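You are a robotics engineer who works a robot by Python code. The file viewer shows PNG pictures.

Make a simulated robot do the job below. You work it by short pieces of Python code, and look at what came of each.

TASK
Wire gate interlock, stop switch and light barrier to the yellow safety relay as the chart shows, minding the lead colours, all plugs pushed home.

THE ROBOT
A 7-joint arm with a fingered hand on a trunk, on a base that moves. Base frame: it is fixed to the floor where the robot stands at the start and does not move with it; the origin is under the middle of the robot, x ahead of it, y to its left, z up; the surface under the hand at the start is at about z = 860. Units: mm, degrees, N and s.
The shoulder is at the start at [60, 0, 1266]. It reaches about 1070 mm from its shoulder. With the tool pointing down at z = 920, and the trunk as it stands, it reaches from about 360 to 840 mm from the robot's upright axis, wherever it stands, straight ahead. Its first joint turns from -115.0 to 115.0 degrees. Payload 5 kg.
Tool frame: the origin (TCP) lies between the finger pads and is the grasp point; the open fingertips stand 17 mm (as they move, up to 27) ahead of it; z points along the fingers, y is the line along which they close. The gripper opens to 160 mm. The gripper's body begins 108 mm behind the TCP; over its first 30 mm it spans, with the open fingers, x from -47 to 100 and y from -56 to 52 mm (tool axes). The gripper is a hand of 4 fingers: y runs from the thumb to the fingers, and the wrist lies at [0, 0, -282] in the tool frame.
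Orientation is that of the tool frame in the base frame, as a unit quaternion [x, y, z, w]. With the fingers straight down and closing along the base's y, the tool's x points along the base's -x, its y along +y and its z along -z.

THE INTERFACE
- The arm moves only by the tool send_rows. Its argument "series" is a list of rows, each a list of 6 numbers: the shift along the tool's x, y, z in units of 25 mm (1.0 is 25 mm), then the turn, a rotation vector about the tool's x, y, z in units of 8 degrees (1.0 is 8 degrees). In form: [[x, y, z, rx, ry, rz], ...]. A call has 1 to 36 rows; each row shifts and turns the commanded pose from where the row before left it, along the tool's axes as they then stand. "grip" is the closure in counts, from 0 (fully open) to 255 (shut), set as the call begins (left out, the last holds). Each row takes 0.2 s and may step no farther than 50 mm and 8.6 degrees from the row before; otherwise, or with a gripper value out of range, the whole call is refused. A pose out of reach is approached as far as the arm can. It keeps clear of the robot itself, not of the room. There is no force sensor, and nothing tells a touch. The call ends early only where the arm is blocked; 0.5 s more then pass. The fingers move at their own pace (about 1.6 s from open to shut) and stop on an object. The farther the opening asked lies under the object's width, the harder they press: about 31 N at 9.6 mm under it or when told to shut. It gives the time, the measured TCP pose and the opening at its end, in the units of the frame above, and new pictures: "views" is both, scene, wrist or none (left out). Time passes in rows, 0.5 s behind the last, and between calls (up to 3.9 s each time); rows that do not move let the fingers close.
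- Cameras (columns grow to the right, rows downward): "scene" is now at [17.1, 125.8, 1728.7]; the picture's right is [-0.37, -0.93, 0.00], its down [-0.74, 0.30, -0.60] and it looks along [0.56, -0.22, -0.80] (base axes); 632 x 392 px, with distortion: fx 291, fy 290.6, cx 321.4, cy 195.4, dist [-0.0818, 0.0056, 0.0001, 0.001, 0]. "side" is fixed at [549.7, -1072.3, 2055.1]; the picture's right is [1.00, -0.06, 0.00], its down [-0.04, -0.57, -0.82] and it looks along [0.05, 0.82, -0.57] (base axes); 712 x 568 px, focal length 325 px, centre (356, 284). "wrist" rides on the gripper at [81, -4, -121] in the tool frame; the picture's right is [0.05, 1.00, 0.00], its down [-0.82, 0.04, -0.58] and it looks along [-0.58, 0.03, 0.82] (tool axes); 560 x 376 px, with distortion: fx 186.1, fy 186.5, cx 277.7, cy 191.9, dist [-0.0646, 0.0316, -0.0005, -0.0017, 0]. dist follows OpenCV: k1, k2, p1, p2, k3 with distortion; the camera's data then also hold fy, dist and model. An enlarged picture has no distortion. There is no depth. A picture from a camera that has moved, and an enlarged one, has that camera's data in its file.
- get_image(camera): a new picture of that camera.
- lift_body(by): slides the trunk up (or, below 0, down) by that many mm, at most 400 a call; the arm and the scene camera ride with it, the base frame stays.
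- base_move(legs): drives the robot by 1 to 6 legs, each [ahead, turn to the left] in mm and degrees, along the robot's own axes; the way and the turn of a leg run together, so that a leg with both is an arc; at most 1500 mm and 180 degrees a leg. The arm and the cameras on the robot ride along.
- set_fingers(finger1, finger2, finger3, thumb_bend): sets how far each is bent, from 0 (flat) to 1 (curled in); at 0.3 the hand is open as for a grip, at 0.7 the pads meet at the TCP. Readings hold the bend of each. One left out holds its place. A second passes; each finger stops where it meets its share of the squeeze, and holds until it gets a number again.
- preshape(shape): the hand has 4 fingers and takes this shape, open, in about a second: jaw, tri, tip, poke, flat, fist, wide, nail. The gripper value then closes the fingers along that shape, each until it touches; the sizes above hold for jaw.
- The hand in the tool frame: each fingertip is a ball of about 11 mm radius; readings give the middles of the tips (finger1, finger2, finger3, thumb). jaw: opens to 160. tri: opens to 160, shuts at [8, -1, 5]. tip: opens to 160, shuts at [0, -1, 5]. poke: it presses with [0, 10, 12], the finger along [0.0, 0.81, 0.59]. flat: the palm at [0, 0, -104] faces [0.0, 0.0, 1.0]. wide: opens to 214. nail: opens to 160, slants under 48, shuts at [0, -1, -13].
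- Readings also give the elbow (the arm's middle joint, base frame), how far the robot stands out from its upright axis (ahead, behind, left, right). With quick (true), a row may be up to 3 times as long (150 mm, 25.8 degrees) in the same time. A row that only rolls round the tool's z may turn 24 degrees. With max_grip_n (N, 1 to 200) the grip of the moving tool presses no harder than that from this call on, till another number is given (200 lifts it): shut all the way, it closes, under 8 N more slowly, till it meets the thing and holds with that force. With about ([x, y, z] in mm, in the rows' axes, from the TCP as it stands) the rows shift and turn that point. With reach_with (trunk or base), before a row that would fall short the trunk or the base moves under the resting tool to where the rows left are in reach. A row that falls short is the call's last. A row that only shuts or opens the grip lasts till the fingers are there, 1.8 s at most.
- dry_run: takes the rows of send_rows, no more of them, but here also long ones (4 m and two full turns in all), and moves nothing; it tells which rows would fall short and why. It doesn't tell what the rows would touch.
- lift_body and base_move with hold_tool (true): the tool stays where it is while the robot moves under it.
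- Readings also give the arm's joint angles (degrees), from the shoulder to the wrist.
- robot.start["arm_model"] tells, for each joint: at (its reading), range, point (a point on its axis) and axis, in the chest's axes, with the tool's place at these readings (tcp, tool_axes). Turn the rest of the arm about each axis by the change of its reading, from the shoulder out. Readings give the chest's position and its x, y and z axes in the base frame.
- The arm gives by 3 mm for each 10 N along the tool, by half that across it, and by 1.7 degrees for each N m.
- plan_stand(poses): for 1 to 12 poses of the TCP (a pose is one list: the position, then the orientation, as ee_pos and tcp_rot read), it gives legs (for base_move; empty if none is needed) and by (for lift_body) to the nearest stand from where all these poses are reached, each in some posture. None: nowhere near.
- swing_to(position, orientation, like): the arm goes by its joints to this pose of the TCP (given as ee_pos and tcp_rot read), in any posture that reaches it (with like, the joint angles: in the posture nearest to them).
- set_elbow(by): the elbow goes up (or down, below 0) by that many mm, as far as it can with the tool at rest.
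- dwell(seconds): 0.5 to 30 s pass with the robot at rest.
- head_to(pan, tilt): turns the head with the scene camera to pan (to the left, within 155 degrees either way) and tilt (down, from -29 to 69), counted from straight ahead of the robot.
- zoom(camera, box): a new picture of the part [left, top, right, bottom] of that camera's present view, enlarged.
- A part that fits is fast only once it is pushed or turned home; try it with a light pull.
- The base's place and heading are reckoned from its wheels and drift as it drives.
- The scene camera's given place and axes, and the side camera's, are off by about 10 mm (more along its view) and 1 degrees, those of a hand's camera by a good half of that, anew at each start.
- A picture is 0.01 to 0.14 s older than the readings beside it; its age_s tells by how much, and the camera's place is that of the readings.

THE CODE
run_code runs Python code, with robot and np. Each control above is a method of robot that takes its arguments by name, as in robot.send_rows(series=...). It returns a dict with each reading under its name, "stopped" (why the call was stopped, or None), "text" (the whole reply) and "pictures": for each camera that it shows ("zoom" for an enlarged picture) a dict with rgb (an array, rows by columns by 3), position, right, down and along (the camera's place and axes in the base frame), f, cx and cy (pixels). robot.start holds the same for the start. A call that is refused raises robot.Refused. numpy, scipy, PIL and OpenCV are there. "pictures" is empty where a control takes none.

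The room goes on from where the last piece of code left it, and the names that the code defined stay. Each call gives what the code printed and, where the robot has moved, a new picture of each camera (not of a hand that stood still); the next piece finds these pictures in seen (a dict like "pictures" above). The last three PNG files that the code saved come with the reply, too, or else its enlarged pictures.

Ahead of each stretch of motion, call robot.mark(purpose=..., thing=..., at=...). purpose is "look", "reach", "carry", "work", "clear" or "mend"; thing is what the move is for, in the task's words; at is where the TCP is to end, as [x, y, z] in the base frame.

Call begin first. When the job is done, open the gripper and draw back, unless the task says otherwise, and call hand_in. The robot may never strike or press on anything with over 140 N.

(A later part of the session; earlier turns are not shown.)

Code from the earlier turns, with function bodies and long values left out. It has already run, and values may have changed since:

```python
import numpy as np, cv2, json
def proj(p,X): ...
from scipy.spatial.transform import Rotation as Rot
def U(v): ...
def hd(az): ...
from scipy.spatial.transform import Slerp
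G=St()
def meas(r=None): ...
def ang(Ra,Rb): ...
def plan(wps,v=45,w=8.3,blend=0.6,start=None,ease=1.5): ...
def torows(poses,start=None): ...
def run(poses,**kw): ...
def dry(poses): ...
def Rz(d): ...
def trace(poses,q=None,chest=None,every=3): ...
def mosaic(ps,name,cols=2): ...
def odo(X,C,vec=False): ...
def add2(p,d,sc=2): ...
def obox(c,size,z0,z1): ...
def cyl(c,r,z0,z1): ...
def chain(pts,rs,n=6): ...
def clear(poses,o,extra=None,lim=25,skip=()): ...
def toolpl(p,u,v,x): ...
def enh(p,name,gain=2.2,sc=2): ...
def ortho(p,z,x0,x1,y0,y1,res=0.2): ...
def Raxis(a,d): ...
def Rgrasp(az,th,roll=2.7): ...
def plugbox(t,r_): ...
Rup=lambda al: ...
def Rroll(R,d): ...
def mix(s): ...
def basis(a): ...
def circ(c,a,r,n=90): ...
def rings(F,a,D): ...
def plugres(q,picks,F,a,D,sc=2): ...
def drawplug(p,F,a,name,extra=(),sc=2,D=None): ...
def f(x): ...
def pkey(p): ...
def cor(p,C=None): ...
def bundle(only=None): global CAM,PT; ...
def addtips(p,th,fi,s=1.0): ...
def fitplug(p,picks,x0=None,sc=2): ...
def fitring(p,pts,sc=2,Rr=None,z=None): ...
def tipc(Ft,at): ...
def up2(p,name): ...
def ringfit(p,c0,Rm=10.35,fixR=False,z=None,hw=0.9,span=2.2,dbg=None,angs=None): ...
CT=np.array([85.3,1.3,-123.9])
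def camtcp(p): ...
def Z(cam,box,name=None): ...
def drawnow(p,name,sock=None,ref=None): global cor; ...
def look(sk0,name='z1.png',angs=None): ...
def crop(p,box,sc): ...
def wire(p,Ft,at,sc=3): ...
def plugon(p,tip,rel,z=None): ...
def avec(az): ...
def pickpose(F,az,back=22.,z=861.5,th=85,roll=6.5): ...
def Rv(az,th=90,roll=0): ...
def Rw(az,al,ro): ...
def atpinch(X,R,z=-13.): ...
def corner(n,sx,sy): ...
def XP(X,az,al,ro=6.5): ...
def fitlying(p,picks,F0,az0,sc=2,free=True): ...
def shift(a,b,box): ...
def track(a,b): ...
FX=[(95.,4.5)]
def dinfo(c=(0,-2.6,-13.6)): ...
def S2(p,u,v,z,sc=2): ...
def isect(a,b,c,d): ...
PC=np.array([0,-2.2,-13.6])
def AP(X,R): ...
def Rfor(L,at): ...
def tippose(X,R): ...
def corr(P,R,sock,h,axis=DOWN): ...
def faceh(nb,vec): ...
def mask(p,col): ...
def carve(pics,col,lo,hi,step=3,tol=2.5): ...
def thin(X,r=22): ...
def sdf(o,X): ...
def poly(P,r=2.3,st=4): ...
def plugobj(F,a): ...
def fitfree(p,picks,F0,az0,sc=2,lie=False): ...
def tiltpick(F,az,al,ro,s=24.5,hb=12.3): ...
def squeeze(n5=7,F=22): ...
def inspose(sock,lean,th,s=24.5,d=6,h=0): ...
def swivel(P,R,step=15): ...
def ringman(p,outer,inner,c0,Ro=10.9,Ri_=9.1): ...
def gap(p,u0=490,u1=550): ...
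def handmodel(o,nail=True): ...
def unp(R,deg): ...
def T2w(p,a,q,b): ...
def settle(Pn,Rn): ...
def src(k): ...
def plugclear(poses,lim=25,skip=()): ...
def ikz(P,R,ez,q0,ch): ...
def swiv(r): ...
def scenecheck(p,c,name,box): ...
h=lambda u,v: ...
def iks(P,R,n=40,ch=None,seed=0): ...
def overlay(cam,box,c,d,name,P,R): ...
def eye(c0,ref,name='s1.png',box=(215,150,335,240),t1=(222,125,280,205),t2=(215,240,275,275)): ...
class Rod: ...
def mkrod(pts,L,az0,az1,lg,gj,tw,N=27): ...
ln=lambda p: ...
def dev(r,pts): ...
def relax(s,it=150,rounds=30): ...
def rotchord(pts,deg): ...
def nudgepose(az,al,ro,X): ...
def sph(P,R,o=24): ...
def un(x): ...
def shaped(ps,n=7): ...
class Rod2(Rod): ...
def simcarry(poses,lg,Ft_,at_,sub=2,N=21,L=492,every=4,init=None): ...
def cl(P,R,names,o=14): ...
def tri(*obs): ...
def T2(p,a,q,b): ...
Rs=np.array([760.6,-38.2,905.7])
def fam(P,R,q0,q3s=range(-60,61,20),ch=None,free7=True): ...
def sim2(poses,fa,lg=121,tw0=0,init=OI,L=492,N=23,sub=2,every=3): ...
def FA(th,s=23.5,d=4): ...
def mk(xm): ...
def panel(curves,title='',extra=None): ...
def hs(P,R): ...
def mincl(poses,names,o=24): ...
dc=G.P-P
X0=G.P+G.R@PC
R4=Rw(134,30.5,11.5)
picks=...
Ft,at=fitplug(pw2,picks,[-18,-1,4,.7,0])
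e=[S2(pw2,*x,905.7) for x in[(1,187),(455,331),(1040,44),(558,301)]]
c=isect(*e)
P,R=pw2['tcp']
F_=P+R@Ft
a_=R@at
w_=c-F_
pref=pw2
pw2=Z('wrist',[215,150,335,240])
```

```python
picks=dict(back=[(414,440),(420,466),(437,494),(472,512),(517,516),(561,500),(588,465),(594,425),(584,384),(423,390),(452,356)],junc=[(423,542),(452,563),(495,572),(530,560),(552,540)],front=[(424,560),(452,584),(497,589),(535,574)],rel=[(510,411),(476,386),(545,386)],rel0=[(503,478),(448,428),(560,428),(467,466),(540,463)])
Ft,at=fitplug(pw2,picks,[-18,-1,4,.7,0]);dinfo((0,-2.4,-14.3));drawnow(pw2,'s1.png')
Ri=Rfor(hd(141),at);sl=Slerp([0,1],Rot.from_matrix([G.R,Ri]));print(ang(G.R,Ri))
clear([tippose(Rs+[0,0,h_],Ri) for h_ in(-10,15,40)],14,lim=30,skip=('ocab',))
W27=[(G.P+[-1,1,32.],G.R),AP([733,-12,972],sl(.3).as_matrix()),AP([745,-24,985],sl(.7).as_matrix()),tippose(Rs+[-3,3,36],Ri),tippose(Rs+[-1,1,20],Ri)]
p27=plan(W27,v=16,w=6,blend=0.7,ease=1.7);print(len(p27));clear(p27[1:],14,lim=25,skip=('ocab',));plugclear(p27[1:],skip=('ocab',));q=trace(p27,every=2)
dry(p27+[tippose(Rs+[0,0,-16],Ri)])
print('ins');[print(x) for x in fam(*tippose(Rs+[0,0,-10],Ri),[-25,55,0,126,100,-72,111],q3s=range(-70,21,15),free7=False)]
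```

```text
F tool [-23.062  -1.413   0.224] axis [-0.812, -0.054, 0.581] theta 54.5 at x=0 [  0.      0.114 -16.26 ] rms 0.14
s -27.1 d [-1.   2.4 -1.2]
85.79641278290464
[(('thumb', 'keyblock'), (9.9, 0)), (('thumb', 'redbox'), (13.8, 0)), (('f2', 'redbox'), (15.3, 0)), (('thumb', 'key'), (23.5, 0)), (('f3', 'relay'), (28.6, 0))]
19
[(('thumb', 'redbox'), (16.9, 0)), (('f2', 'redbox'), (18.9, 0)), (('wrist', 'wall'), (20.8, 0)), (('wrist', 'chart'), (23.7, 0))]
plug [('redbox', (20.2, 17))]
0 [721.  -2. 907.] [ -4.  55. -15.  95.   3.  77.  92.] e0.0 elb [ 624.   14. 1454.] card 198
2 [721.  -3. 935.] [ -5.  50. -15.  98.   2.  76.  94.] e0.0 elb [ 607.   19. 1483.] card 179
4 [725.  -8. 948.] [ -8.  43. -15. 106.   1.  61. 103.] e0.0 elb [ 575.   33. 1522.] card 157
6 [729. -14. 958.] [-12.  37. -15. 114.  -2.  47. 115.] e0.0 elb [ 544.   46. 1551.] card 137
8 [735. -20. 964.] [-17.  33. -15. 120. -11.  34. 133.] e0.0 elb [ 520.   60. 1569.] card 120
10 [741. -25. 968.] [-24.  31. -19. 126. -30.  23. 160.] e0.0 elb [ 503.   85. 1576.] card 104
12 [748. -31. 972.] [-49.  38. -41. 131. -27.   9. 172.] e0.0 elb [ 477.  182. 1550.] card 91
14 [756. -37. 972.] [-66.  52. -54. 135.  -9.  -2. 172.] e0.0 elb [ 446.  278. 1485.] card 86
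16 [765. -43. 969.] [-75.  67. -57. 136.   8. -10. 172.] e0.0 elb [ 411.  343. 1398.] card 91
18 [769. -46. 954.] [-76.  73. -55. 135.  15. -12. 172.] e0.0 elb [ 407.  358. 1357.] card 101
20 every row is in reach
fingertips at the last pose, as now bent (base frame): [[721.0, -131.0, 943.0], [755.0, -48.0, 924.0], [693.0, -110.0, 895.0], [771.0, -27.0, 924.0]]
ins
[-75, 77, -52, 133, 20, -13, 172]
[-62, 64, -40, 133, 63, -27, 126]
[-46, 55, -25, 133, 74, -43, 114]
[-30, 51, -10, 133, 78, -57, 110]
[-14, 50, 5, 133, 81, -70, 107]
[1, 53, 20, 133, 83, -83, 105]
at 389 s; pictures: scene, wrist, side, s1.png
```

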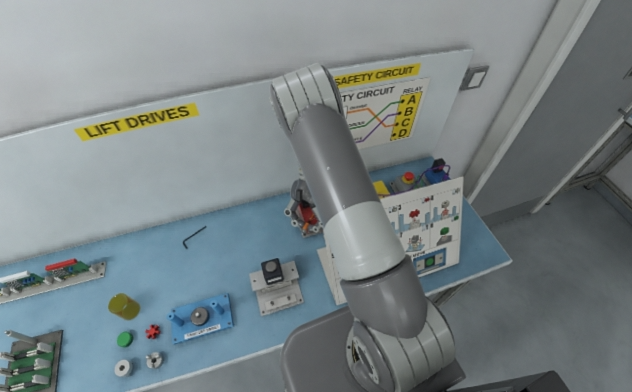

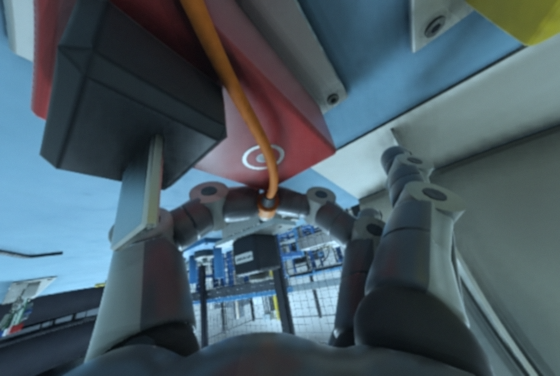

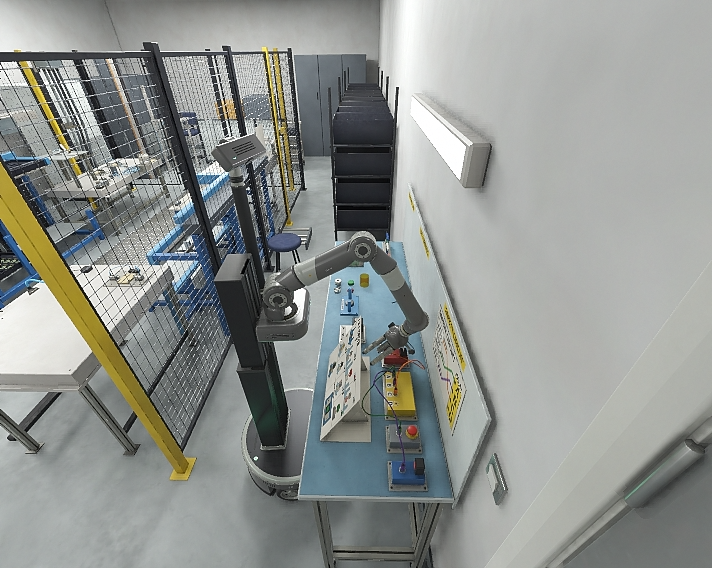

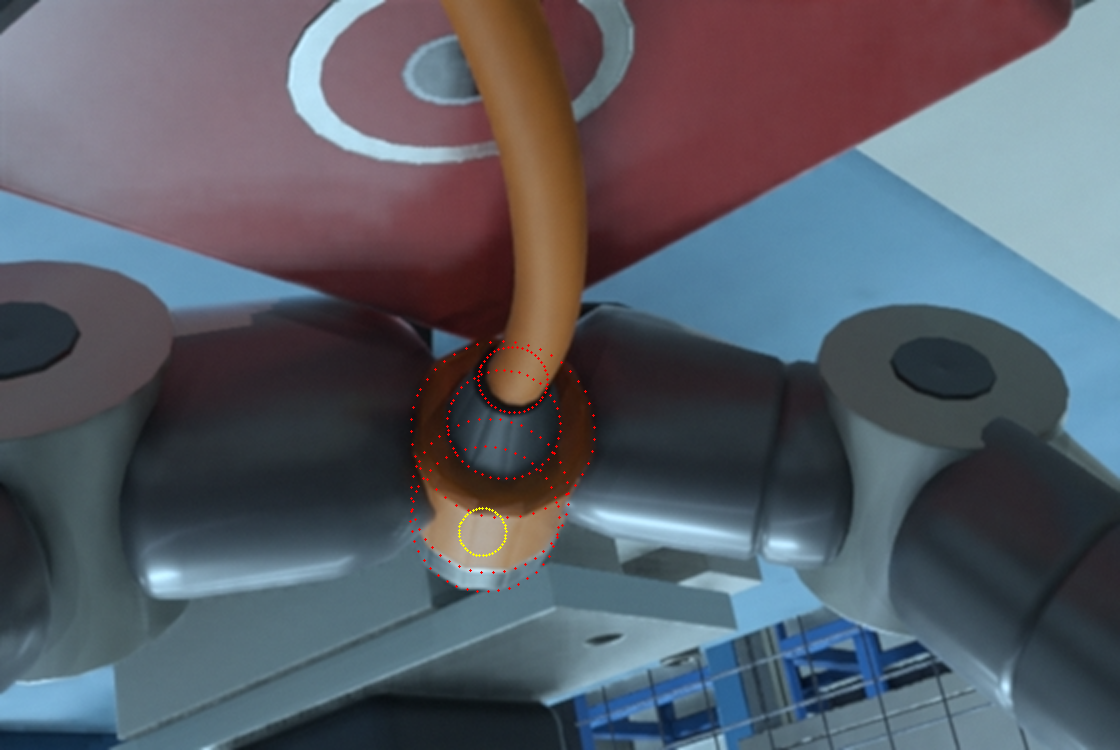

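```python
vd=U(Ft-CT);Ft=Ft-vd*1.5;dinfo((0,-2.4,-14.3))
W27=[(G.P+[-1,2,32.],G.R),AP([736,8,972],sl(.3).as_matrix()),AP([752,2,987],sl(.7).as_matrix()),tippose(Rs+[-1,12,40],Ri),tippose(Rs+[0,0.5,17],Ri)]
p27=plan(W27,v=16,w=6,blend=0.7,ease=1.7);print(len(p27));clear(p27[1:],14,lim=40,skip=('ocab',));plugclear(p27[1:],skip=('ocab',))
d_=robot.dry_run(series=torows(p27));print(d_['text'][:60])
if 'every row is in reach' in d_['text']:
    robot.mark(purpose='carry',thing='other orange plug to the gate interlock socket',at=[float(a) for a in tippose(Rs-[0,0,9.4],Ri)[0]])
    pref=pw2;r=run(p27);swiv(r)
    pw2=Z('wrist',[215,150,335,240]);up2(pw2,'s1.png');print(pw2['tcp'][0]);print(shift(pref,pw2,(218,195,290,255)),shift(pref,pw2,(215,258,280,294)))
    pd=Z('side',[355,325,445,405],'s2.png')
    ps=Z('scene',[285,190,335,235],'s3.png')
```

```text
s -25.7 d [-1.2  2.4 -1.5]
19
[(('thumb', 'redbox'), (17.9, 0)), (('f2', 'redbox'), (19.4, 0)), (('wrist', 'wall'), (20.9, 0)), (('wrist', 'chart'), (24.1, 0)), (('thumb', 'key'), (24.2, 17)), (('thumb', 'keyblock'), (25.1, 17)), (('f1', 'ribL'), (26.9, 0)), (('f1', 'gcab'), (31.6, 17)), (('f3', 'relay'), (34.6, 17)), (('f3', 'ribL'), (36.6, 0)), (('palm', 'key'), (39.3, 0))]
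plug [('redbox', (17.2, 17))]
every row is in reach
fingertips at the last pose, as now be
t 392.9 stopped None P [771.4 -48.5 947.6] err [ 1.078 -1.316 -1.957] rot err [0.07, 0.41, -0.21] w 5.9 bend [0.27, 0.74, 0.27, 0.88] 
 tips [[30.3, 94.9, 4.5], [0.3, 12.3, -12.2], [-29.8, 95.0, 5.4], [-0.2, -16.2, -15.6]] q [-71.7, 69.0, -51.3, 134.2, 38.8, -14.8, 147.1] elb [430.6, 340.0, 1382.4] chest [225.3, 0.7, 1267.1]
elbow [430.6, 340.0, 1382.4] forearm axis-card 125 (radius 45)
[771.741 -48.182 947.077]
(2.75, -10.0, 0.31) (-1.0, -0.75, 0.64)
at 393 s; pictures: scene, wrist, side, s1.png, s2.png, s3.png
```

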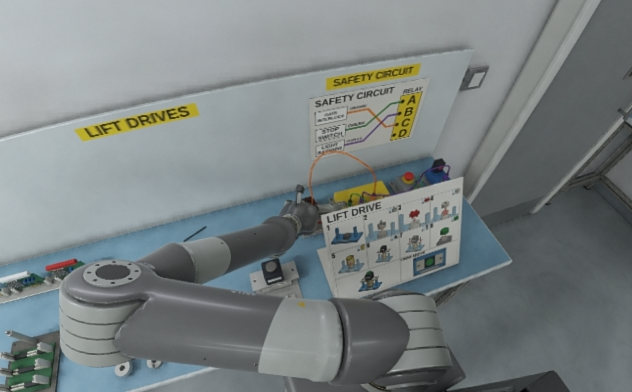

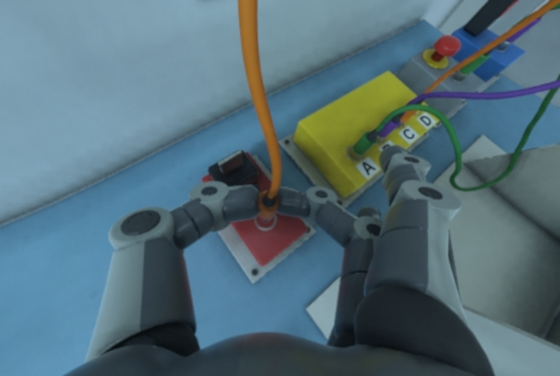

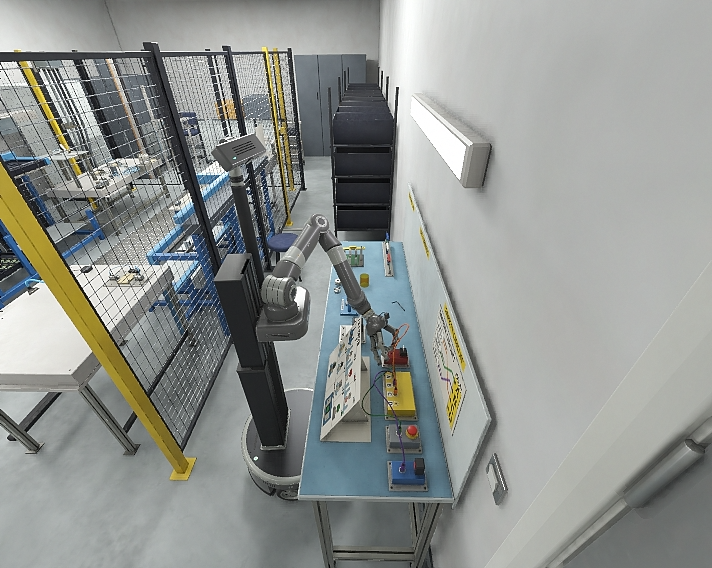

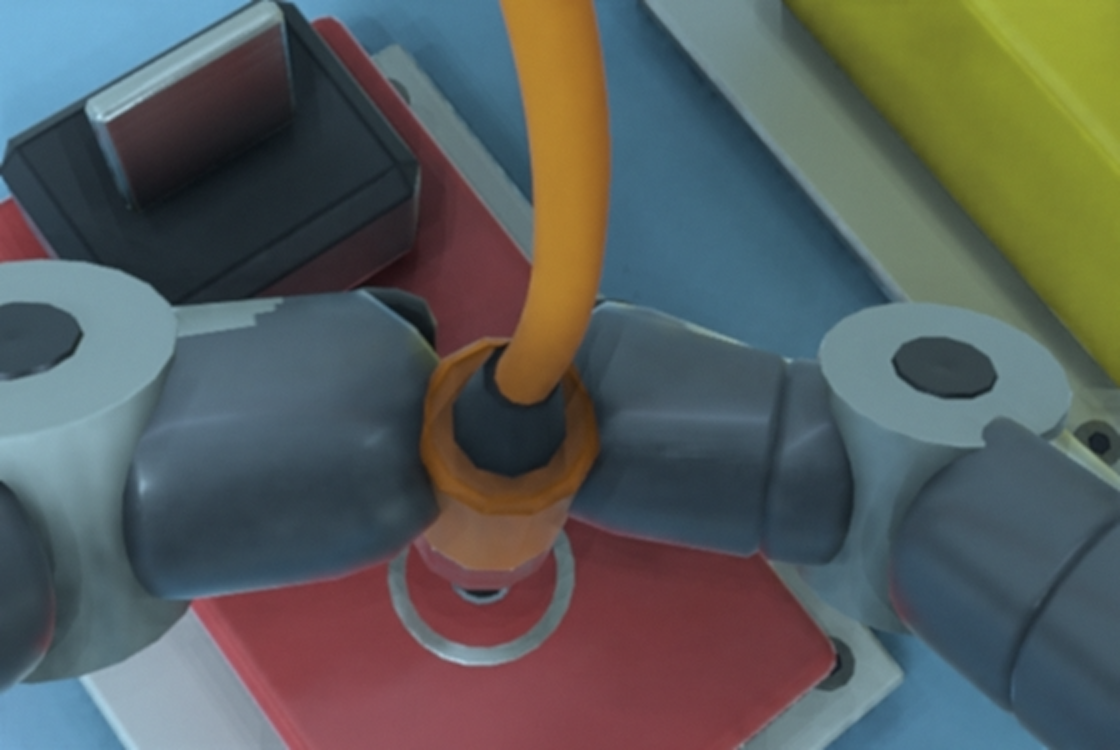

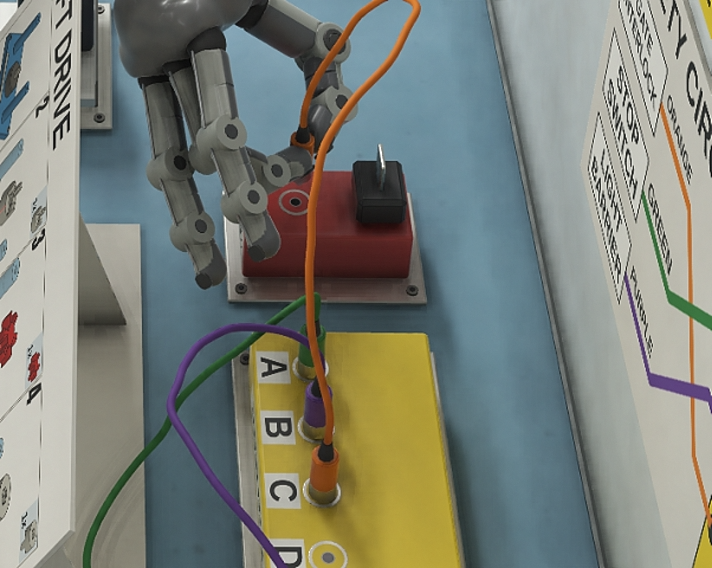

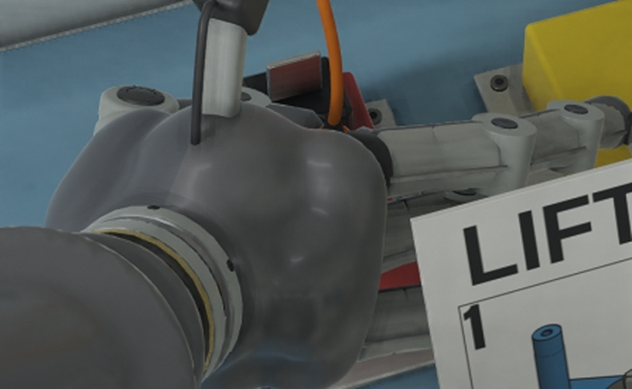

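```python
picks=dict(back=[(421,440),(428,468),(443,492),(480,511),(525,514),(567,497),(593,464),(599,425),(588,384),(430,383),(458,352),(490,338)],junc=[(424,540),(448,561),(490,572),(528,562),(553,538)],front=[(415,545),(428,568),(455,585),(495,590),(530,576),(549,553)],rel=[(522,406),(487,380),(556,382)],rel0=[(508,475),(453,425),(567,425),(472,462),(547,461)])
Ft,at=fitplug(pw2,picks,[-18,-1,4,.7,0]);dinfo((0,-2.0,-13.9))
P,R=pw2['tcp'];angs=np.arange(30,250,4)
cg,*i_=ringfit(pw2,Rs,Rm=10.0,fixR=True,angs=angs);print('sock',cg,i_)
cg2,*i_=ringfit(pw2,Rs,Rm=10.0,fixR=False,angs=angs);print('sock',cg2,i_)
print('pin centre - socket',P+R@tipc(Ft,at)-cg,'axis',(R@at).round(3).tolist());drawnow(pw2,'s1.png',cg)
box=[384,336,404,358];pq=Z('side',box);print(proj(cor(pq),cg[None]));up2(pq,'s2.png')
```

```text
F tool [-22.485  -1.574  -0.421] axis [-0.815, -0.073, 0.575] theta 54.9 at x=0 [  0.      0.436 -16.28 ] rms 0.12
s -26.0 d [-1.3  2.3 -1.5]
sock [760.429 -38.183 907.792] [10.0, 51, 0.047]
sock [760.667 -38.514 905.7  ] [10.114, 51, 0.045]
pin centre - socket [ 1.735 -0.293 14.484] axis [0.001, 0.02, -1.0]
[[313.631 376.473]]
at 393 s; pictures: s1.png, s2.png
```

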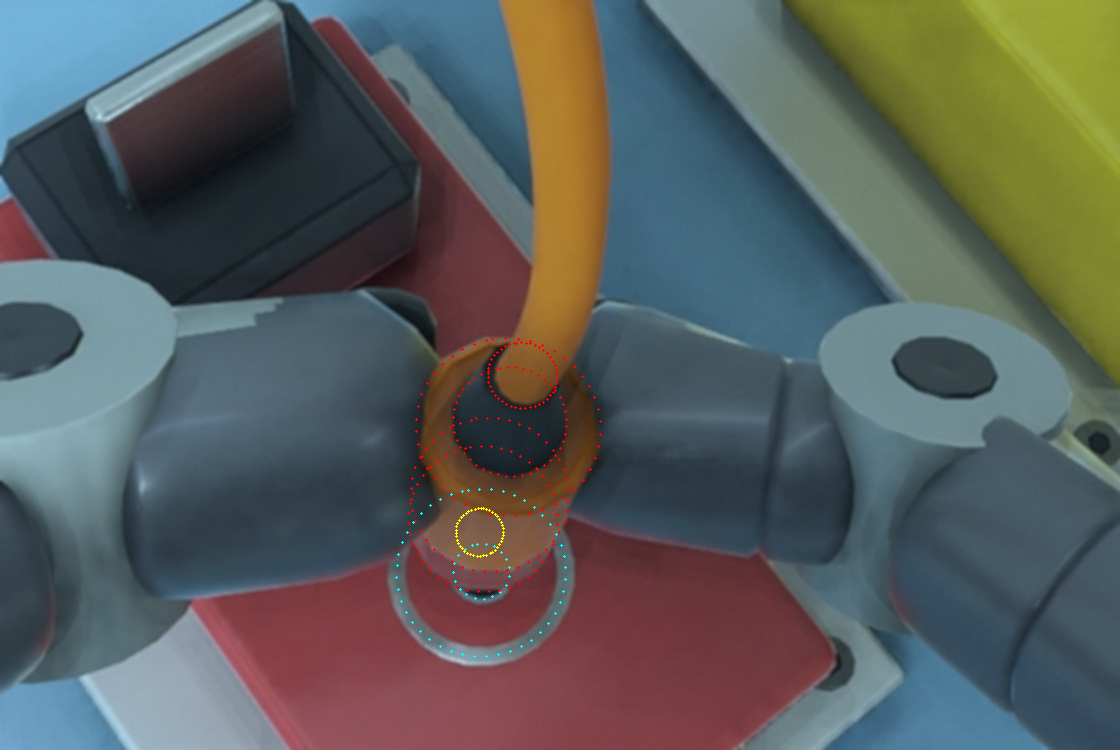

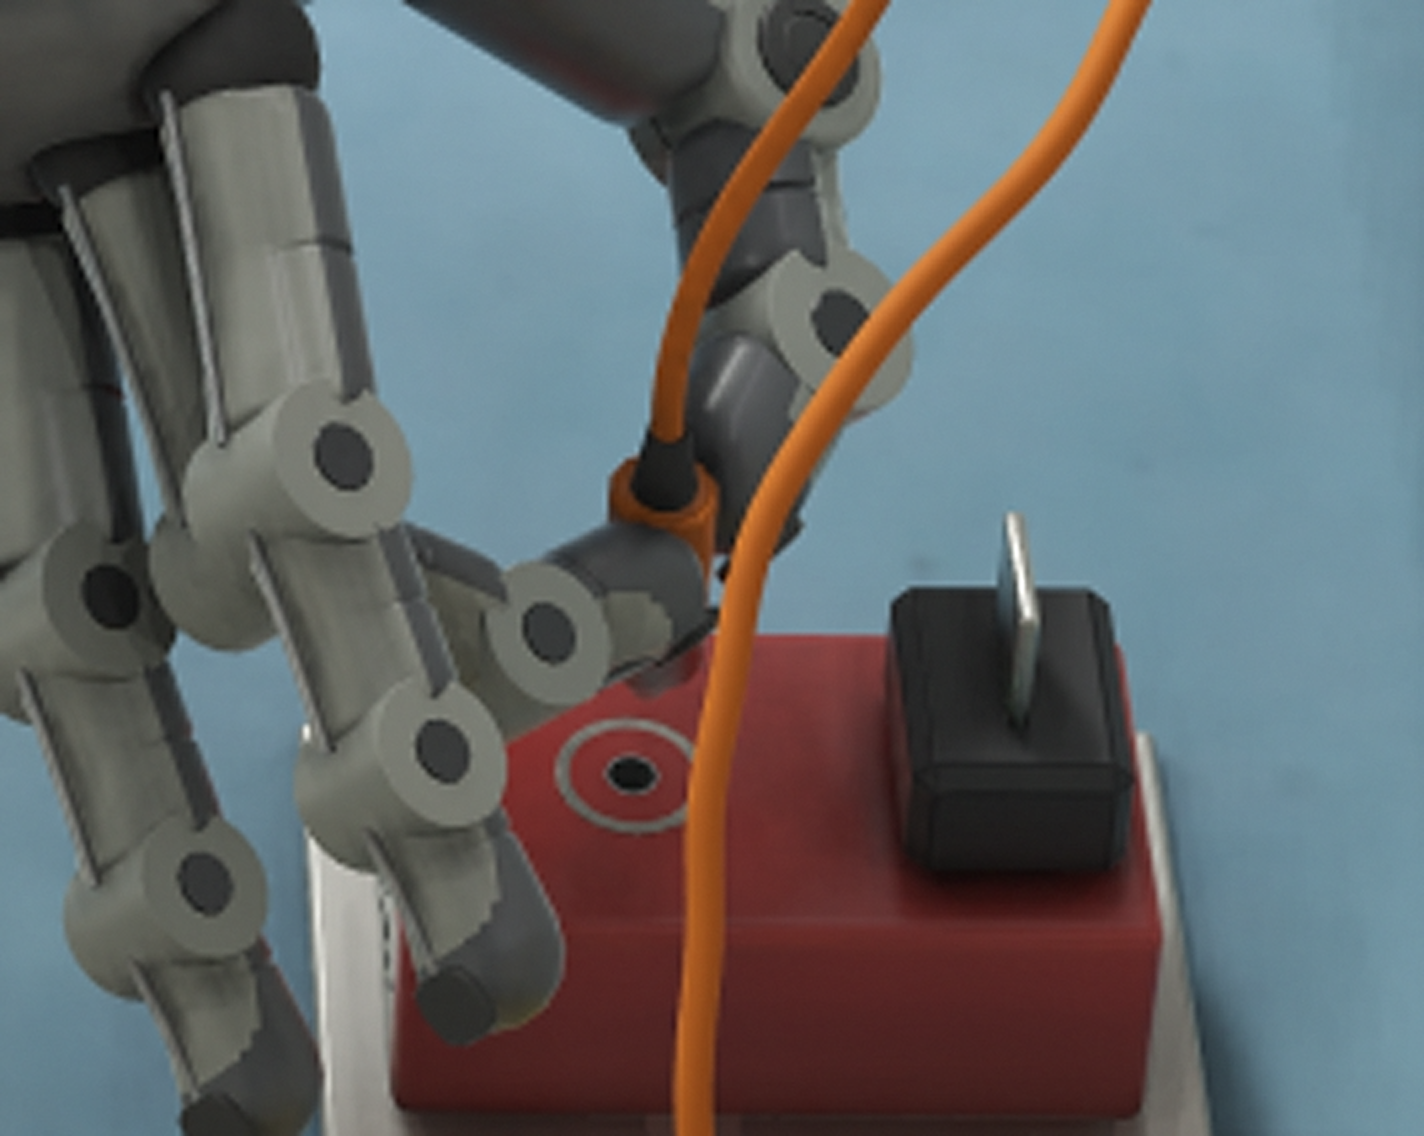

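```python
box=[388,342,400,355];pq=Z('side',box);uv=proj(cor(pq),cg[None])[0]
g=cv2.GaussianBlur(pq['rgb'].astype(float).mean(2),(0,0),5);x0,y0=uv.round().astype(int);w=g[y0-35:y0+40,x0-30:x0+30];m=w<w.min()+8;iy,ix=np.nonzero(m);uo=np.array([ix.mean()+x0-30,iy.mean()+y0-35]);print(uv,uo)
_=overlay('side',box,cg,uo-uv,'s1.png',P,R)
```

```text
[313.631 352.473] [315.23  363.678]
at 393 s; pictures: s1.png
```

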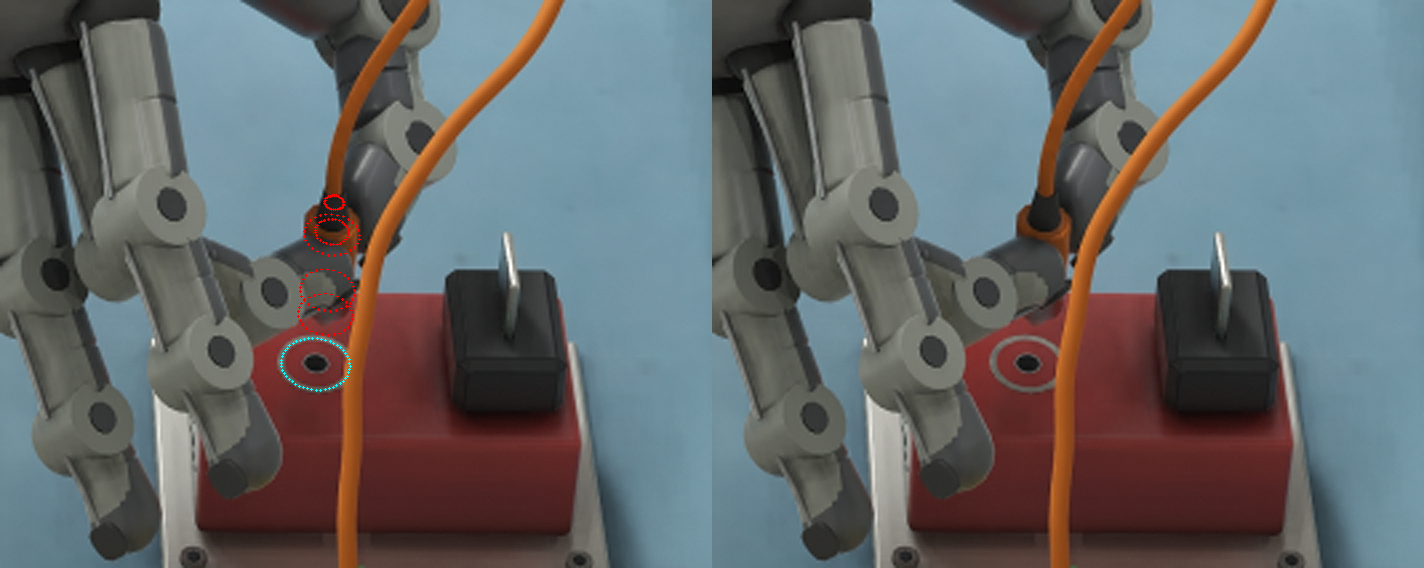

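```python
cg=cg2.copy();vd=U(Ft-CT);Ft=Ft-vd*1.5
print('pin centre - socket',P+R@tipc(Ft,at)-cg)
uv=proj(cor(pq),cg[None])[0];_=overlay('side',box,cg,uo-uv,'s2.png',P,R)
Pq,Rq_=corr(P,R,cg,3.2);dc=G.P-P;print(Pq-G.P)
FX[0]=(95,5);clear([(Pq-dc-[0,0,z],Rq_) for z in(0,12.6)],14,lim=25,skip=('ocab',))
pref=pw2
r=run([(Pq+[0.2,0,10.0],Rq_),(Pq+[0,0,4.0],Rq_),(Pq,Rq_)])
pw4=Z('wrist',[215,150,335,240]);P,R=pw4['tcp']
cg,*i_=ringfit(pw4,cg,Rm=10.0,fixR=True,angs=angs);cg2,*j_=ringfit(pw4,np.r_[cg[:2],905.7],Rm=10.0,fixR=False,angs=angs);print(cg,i_,cg2,j_)
print('shift',shift(pref,pw4,(222,195,292,255)),shift(pref,pw4,(215,258,280,290)));print('off',P+R@tipc(Ft,at)-cg,P+R@tipc(Ft,at)-cg2,'axis',(R@at).round(3).tolist(),'cam-cmd',P-G.P);drawnow(pw4,'s1.png',cg2)
uv=proj(cor(pq),cg2[None])[0];_=overlay('side',box,cg2,uo-uv,'s3.png',P,R)
```

```text
pin centre - socket [ 1.288  0.308 18.037]
[ -1.26    0.162 -12.059]
[(('thumb', 'keyblock'), (9.0, 1)), (('thumb', 'redbox'), (11.7, 1)), (('f2', 'redbox'), (13.9, 1)), (('thumb', 'key'), (23.0, 1))]
t 394.2 stopped None P [767.6 -46.6 935.4] err [-1.462  0.422 -2.099] rot err [0.13, 0.21, -0.3] w 5.9 bend [0.27, 0.74, 0.27, 0.88] 
 tips [[30.3, 94.9, 4.5], [0.3, 12.3, -12.2], [-29.8, 95.0, 5.4], [-0.2, -16.2, -15.6]] q [-72.9, 72.2, -50.6, 133.3, 40.7, -14.2, 147.6] elb [426.1, 353.0, 1361.2] chest [225.0, 0.4, 1266.4]
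[760.688 -38.523 909.525] [10.0, 35, 0.052] [761.253 -39.284 905.7  ] [10.246, 36, 0.046]
shift (0.25, -0.25, 0.99) (-1.0, 0.0, 0.76)
off [-1.002  0.417  1.572] [-1.567  1.177  5.397] axis [0.004, 0.002, -1.0] cam-cmd [ 0.337 -0.655 -2.862]
at 394 s; pictures: scene, wrist, side, s2.png, s1.png, s3.png
```

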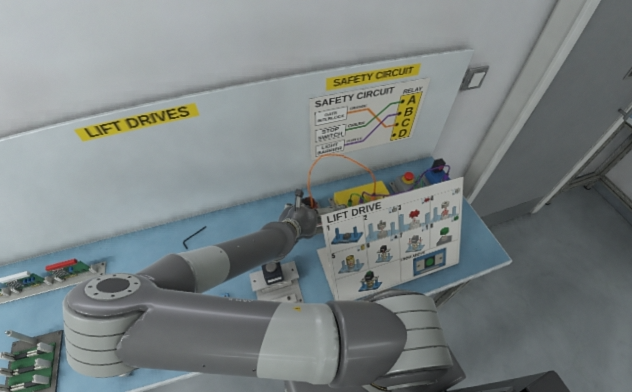

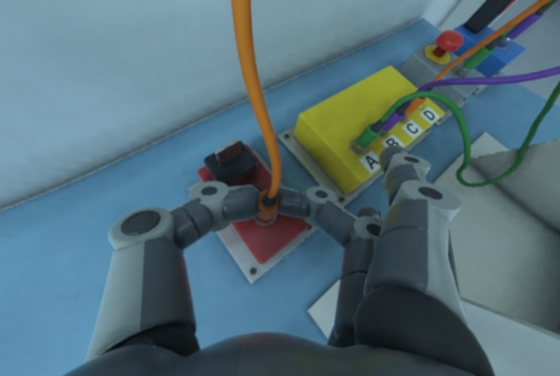

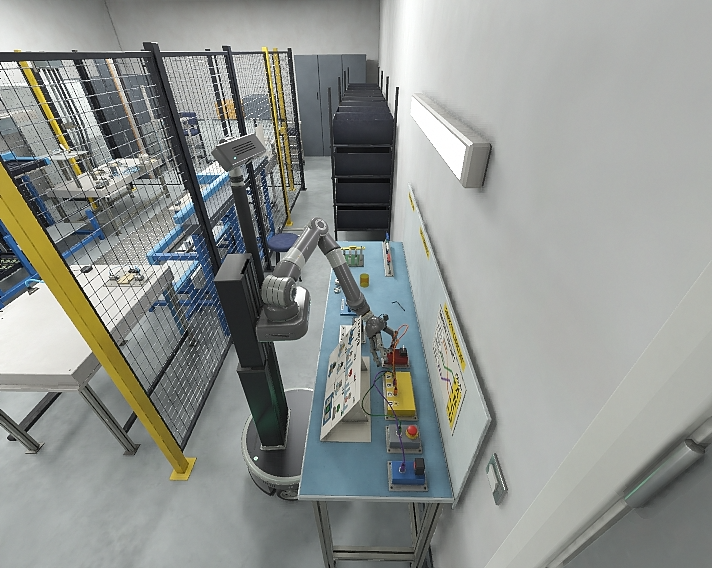

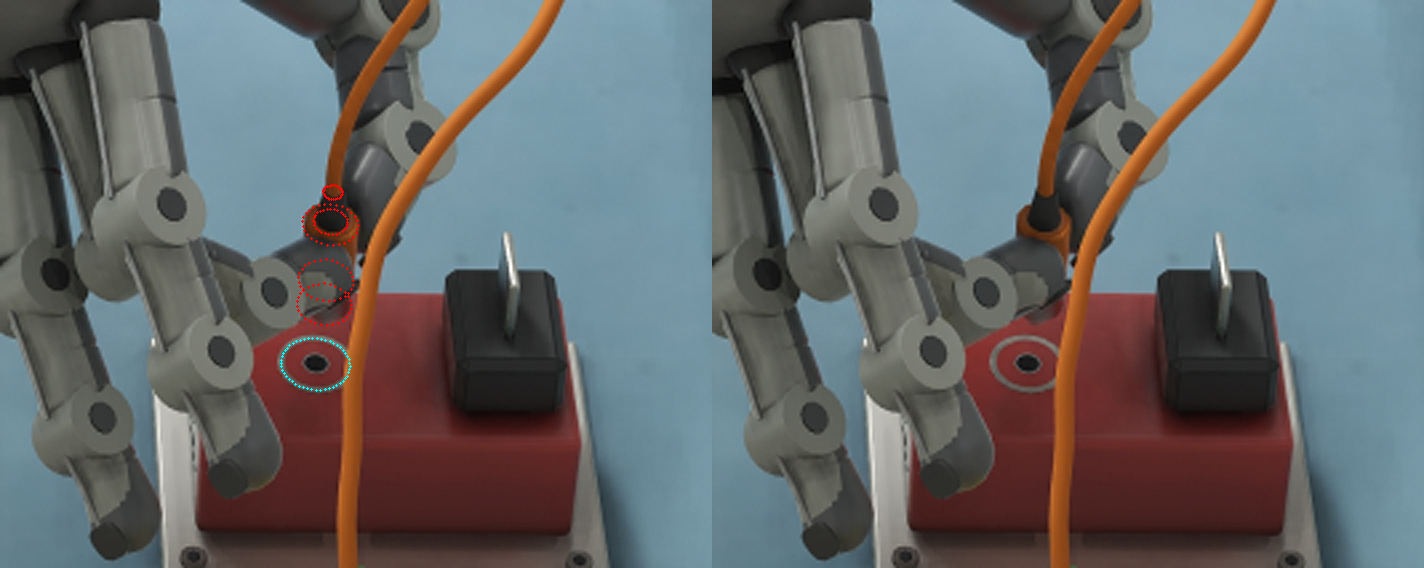

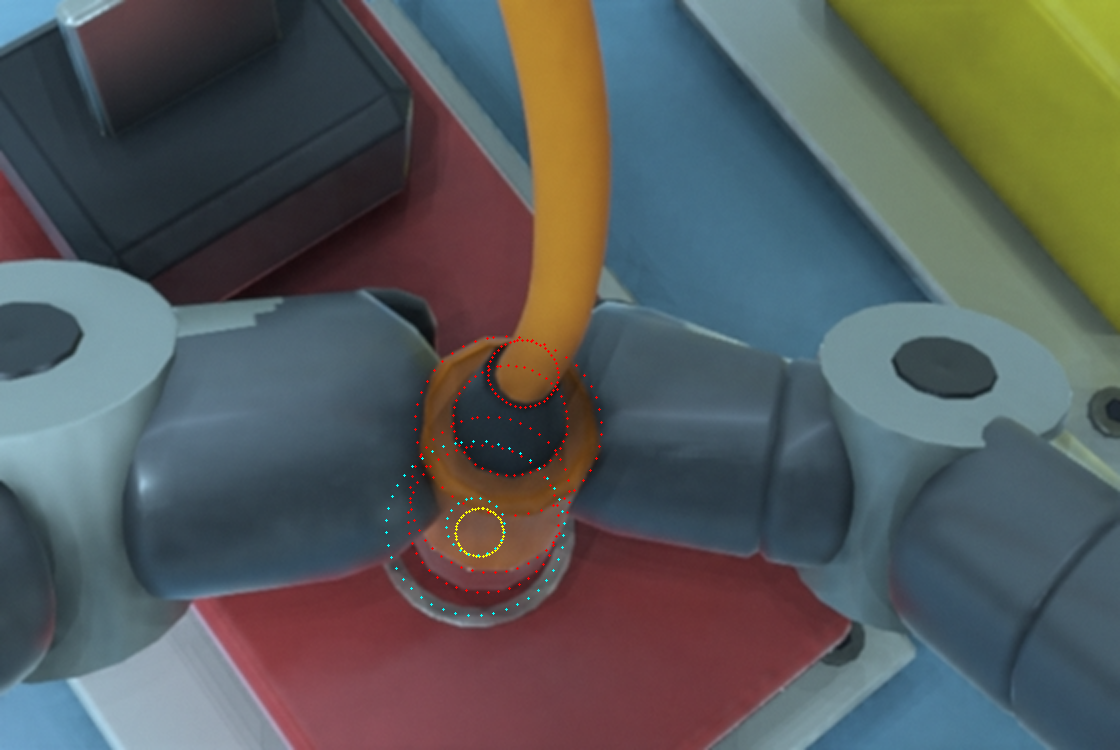

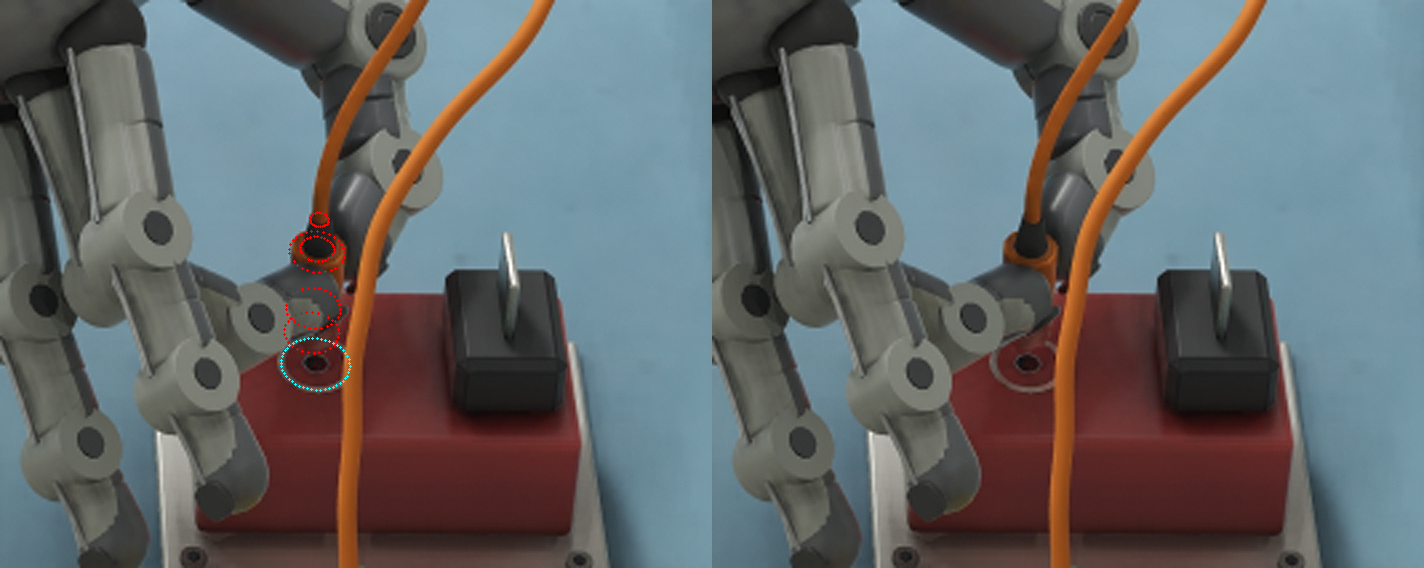

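```python
robot.mark(purpose='work',thing='orange plug into the gate interlock socket',at=[float(a) for a in G.P+[1.4,-1,-12]])
r=run([(G.P+[1.4,-1.05,-0.6],G.R)])
def look2():
    global pw4,P,R,cg,cg2
    pw4=Z('wrist',[215,150,335,240]);P,R=pw4['tcp']
    cg,*i_=ringfit(pw4,cg2,Rm=10.2,fixR=True,angs=angs);cg2,*j_=ringfit(pw4,np.r_[cg[:2],905.7],Rm=10.0,fixR=False,angs=angs);print(cg,i_,cg2,j_)
    print('shift',shift(pref,pw4,(222,195,292,255)),shift(pref,pw4,(215,258,280,290)));print('off',P+R@tipc(Ft,at)-cg,P+R@tipc(Ft,at)-cg2,'axis',(R@at).round(3).tolist(),'cam-cmd',P-G.P);drawnow(pw4,'s1.png',cg2)
    uv=proj(cor(pq),cg2[None])[0];_=overlay('side',box,cg2,uo-uv,'s3.png',P,R)
look2()
```

```text
t 394.7 stopped None P [769.9 -48.4 935.3] err [-0.562 -0.328 -1.599] rot err [0.13, 0.21, -0.3] w 5.9 bend [0.27, 0.74, 0.27, 0.88] 
 tips [[30.3, 94.9, 4.5], [0.3, 12.3, -12.2], [-29.8, 95.0, 5.4], [-0.2, -16.2, -15.6]] q [-72.5, 72.2, -50.4, 133.1, 40.7, -14.3, 147.6] elb [428.7, 353.0, 1356.5] chest [224.8, 0.7, 1266.4]
[759.899 -38.418 904.666] [10.2, 40, 0.048] [759.747 -38.216 905.7  ] [10.131, 40, 0.043]
shift (0.0, 0.0, 0.99) (-0.5, 0.25, 0.86)
off [-0.395  0.207  4.767] [-0.243  0.005  3.733] axis [0.003, 0.001, -1.0] cam-cmd [-1.231  0.323 -3.92 ]
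at 395 s; pictures: scene, wrist, side, s1.png, s3.png
```

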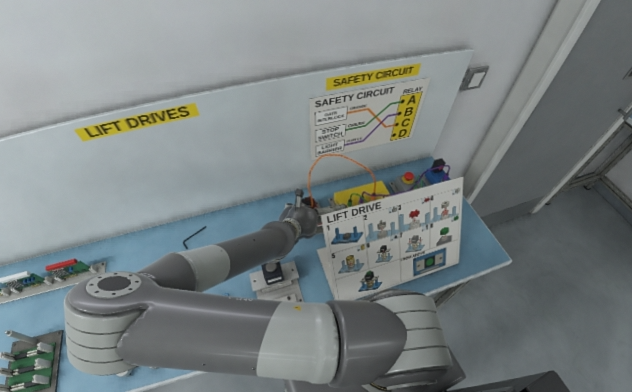

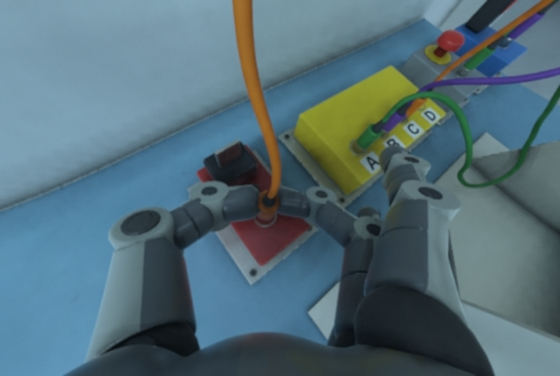

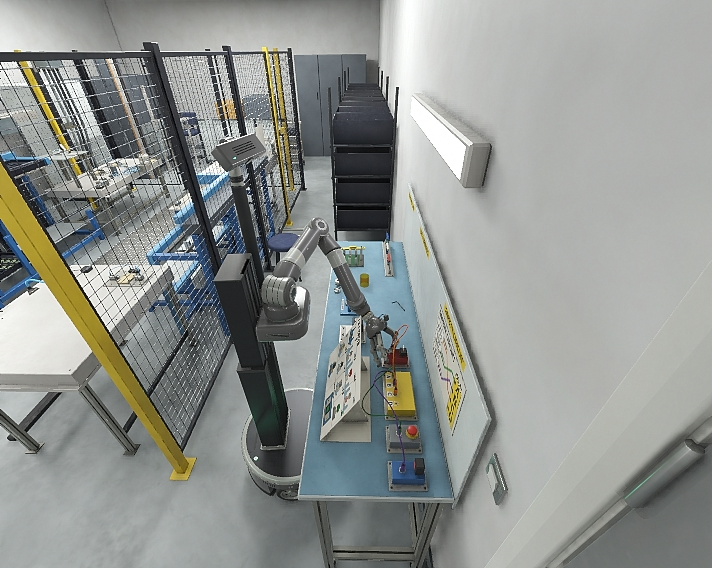

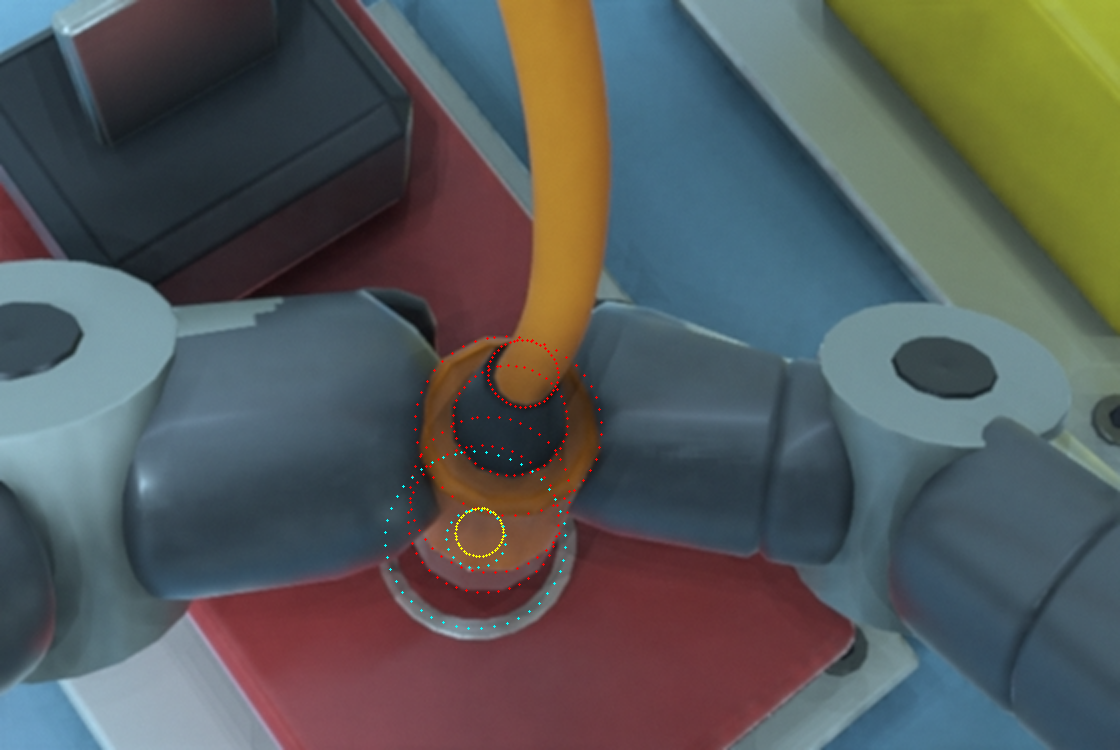

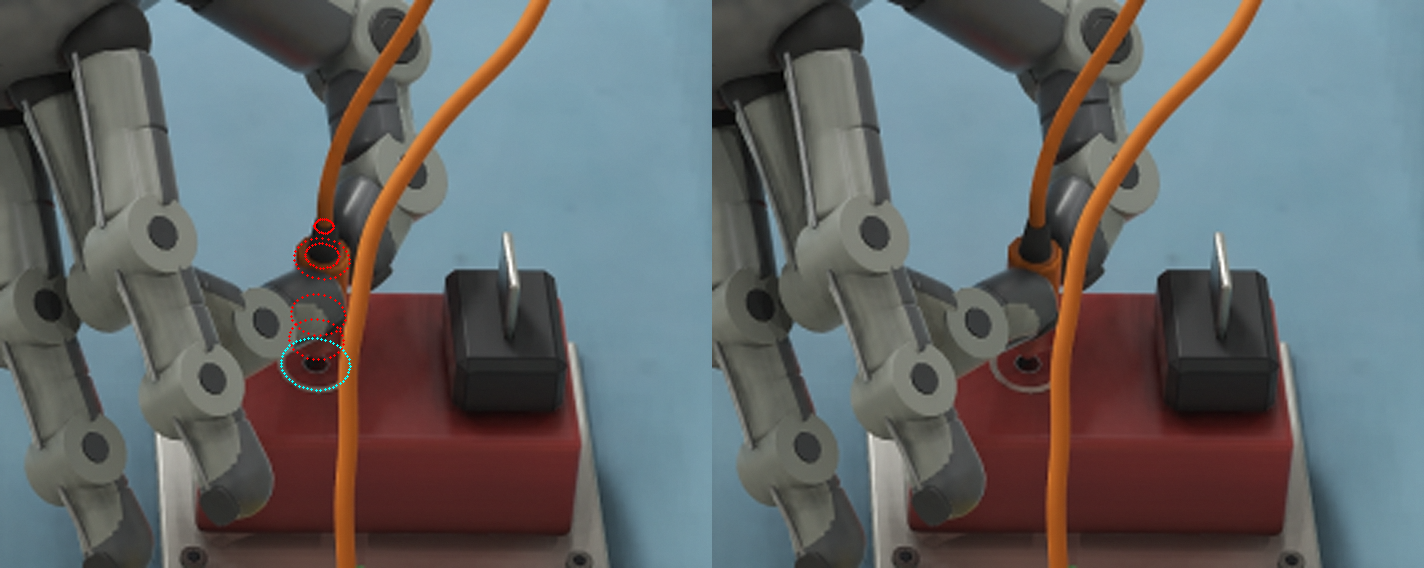

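```python
P0=G.P+np.array([0.45,-0.25,0])
r=run([(P0-[0,0,z],G.R) for z in (1.8,3.8,5.8,7.8)])
look2()
bz=[245,200,290,235];pz0=Z('wrist',bz);up2(pz0,'s2.png');print(gap(pz0,500,570))
```

```text
t 395.8 stopped None P [770.9 -48.3 928. ] err [-0.012  0.022 -1.099] rot err [0.13, 0.21, -0.3] w 6.0 bend [0.27, 0.74, 0.27, 0.89] 
 tips [[30.3, 94.9, 4.5], [0.3, 12.3, -12.2], [-29.8, 95.0, 5.4], [-0.2, -16.2, -15.6]] q [-72.2, 73.1, -49.9, 132.4, 41.1, -14.4, 147.8] elb [427.9, 348.1, 1353.5] chest [224.5, 0.5, 1266.5]
[761.009 -39.277 905.865] [10.2, 37, 0.047] [760.996 -39.307 905.7  ] [10.19, 37, 0.033]
shift (0.25, 0.0, 0.99) (1.5, 1.0, 0.8)
off [ 0.454  0.429 -0.651] [ 0.467  0.459 -0.486] axis [0.003, 0.001, -1.0] cam-cmd [ 0.276 -0.081 -0.345]
[(396, 1.9), (402, -3.8), (446, 1.6), (452, -12.8), (479, 1.8), (489, 1.3), (516, 13.0), (559, 5.6), (566, -17.0)]
at 396 s; pictures: scene, wrist, side, s1.png, s3.png, s2.png
```

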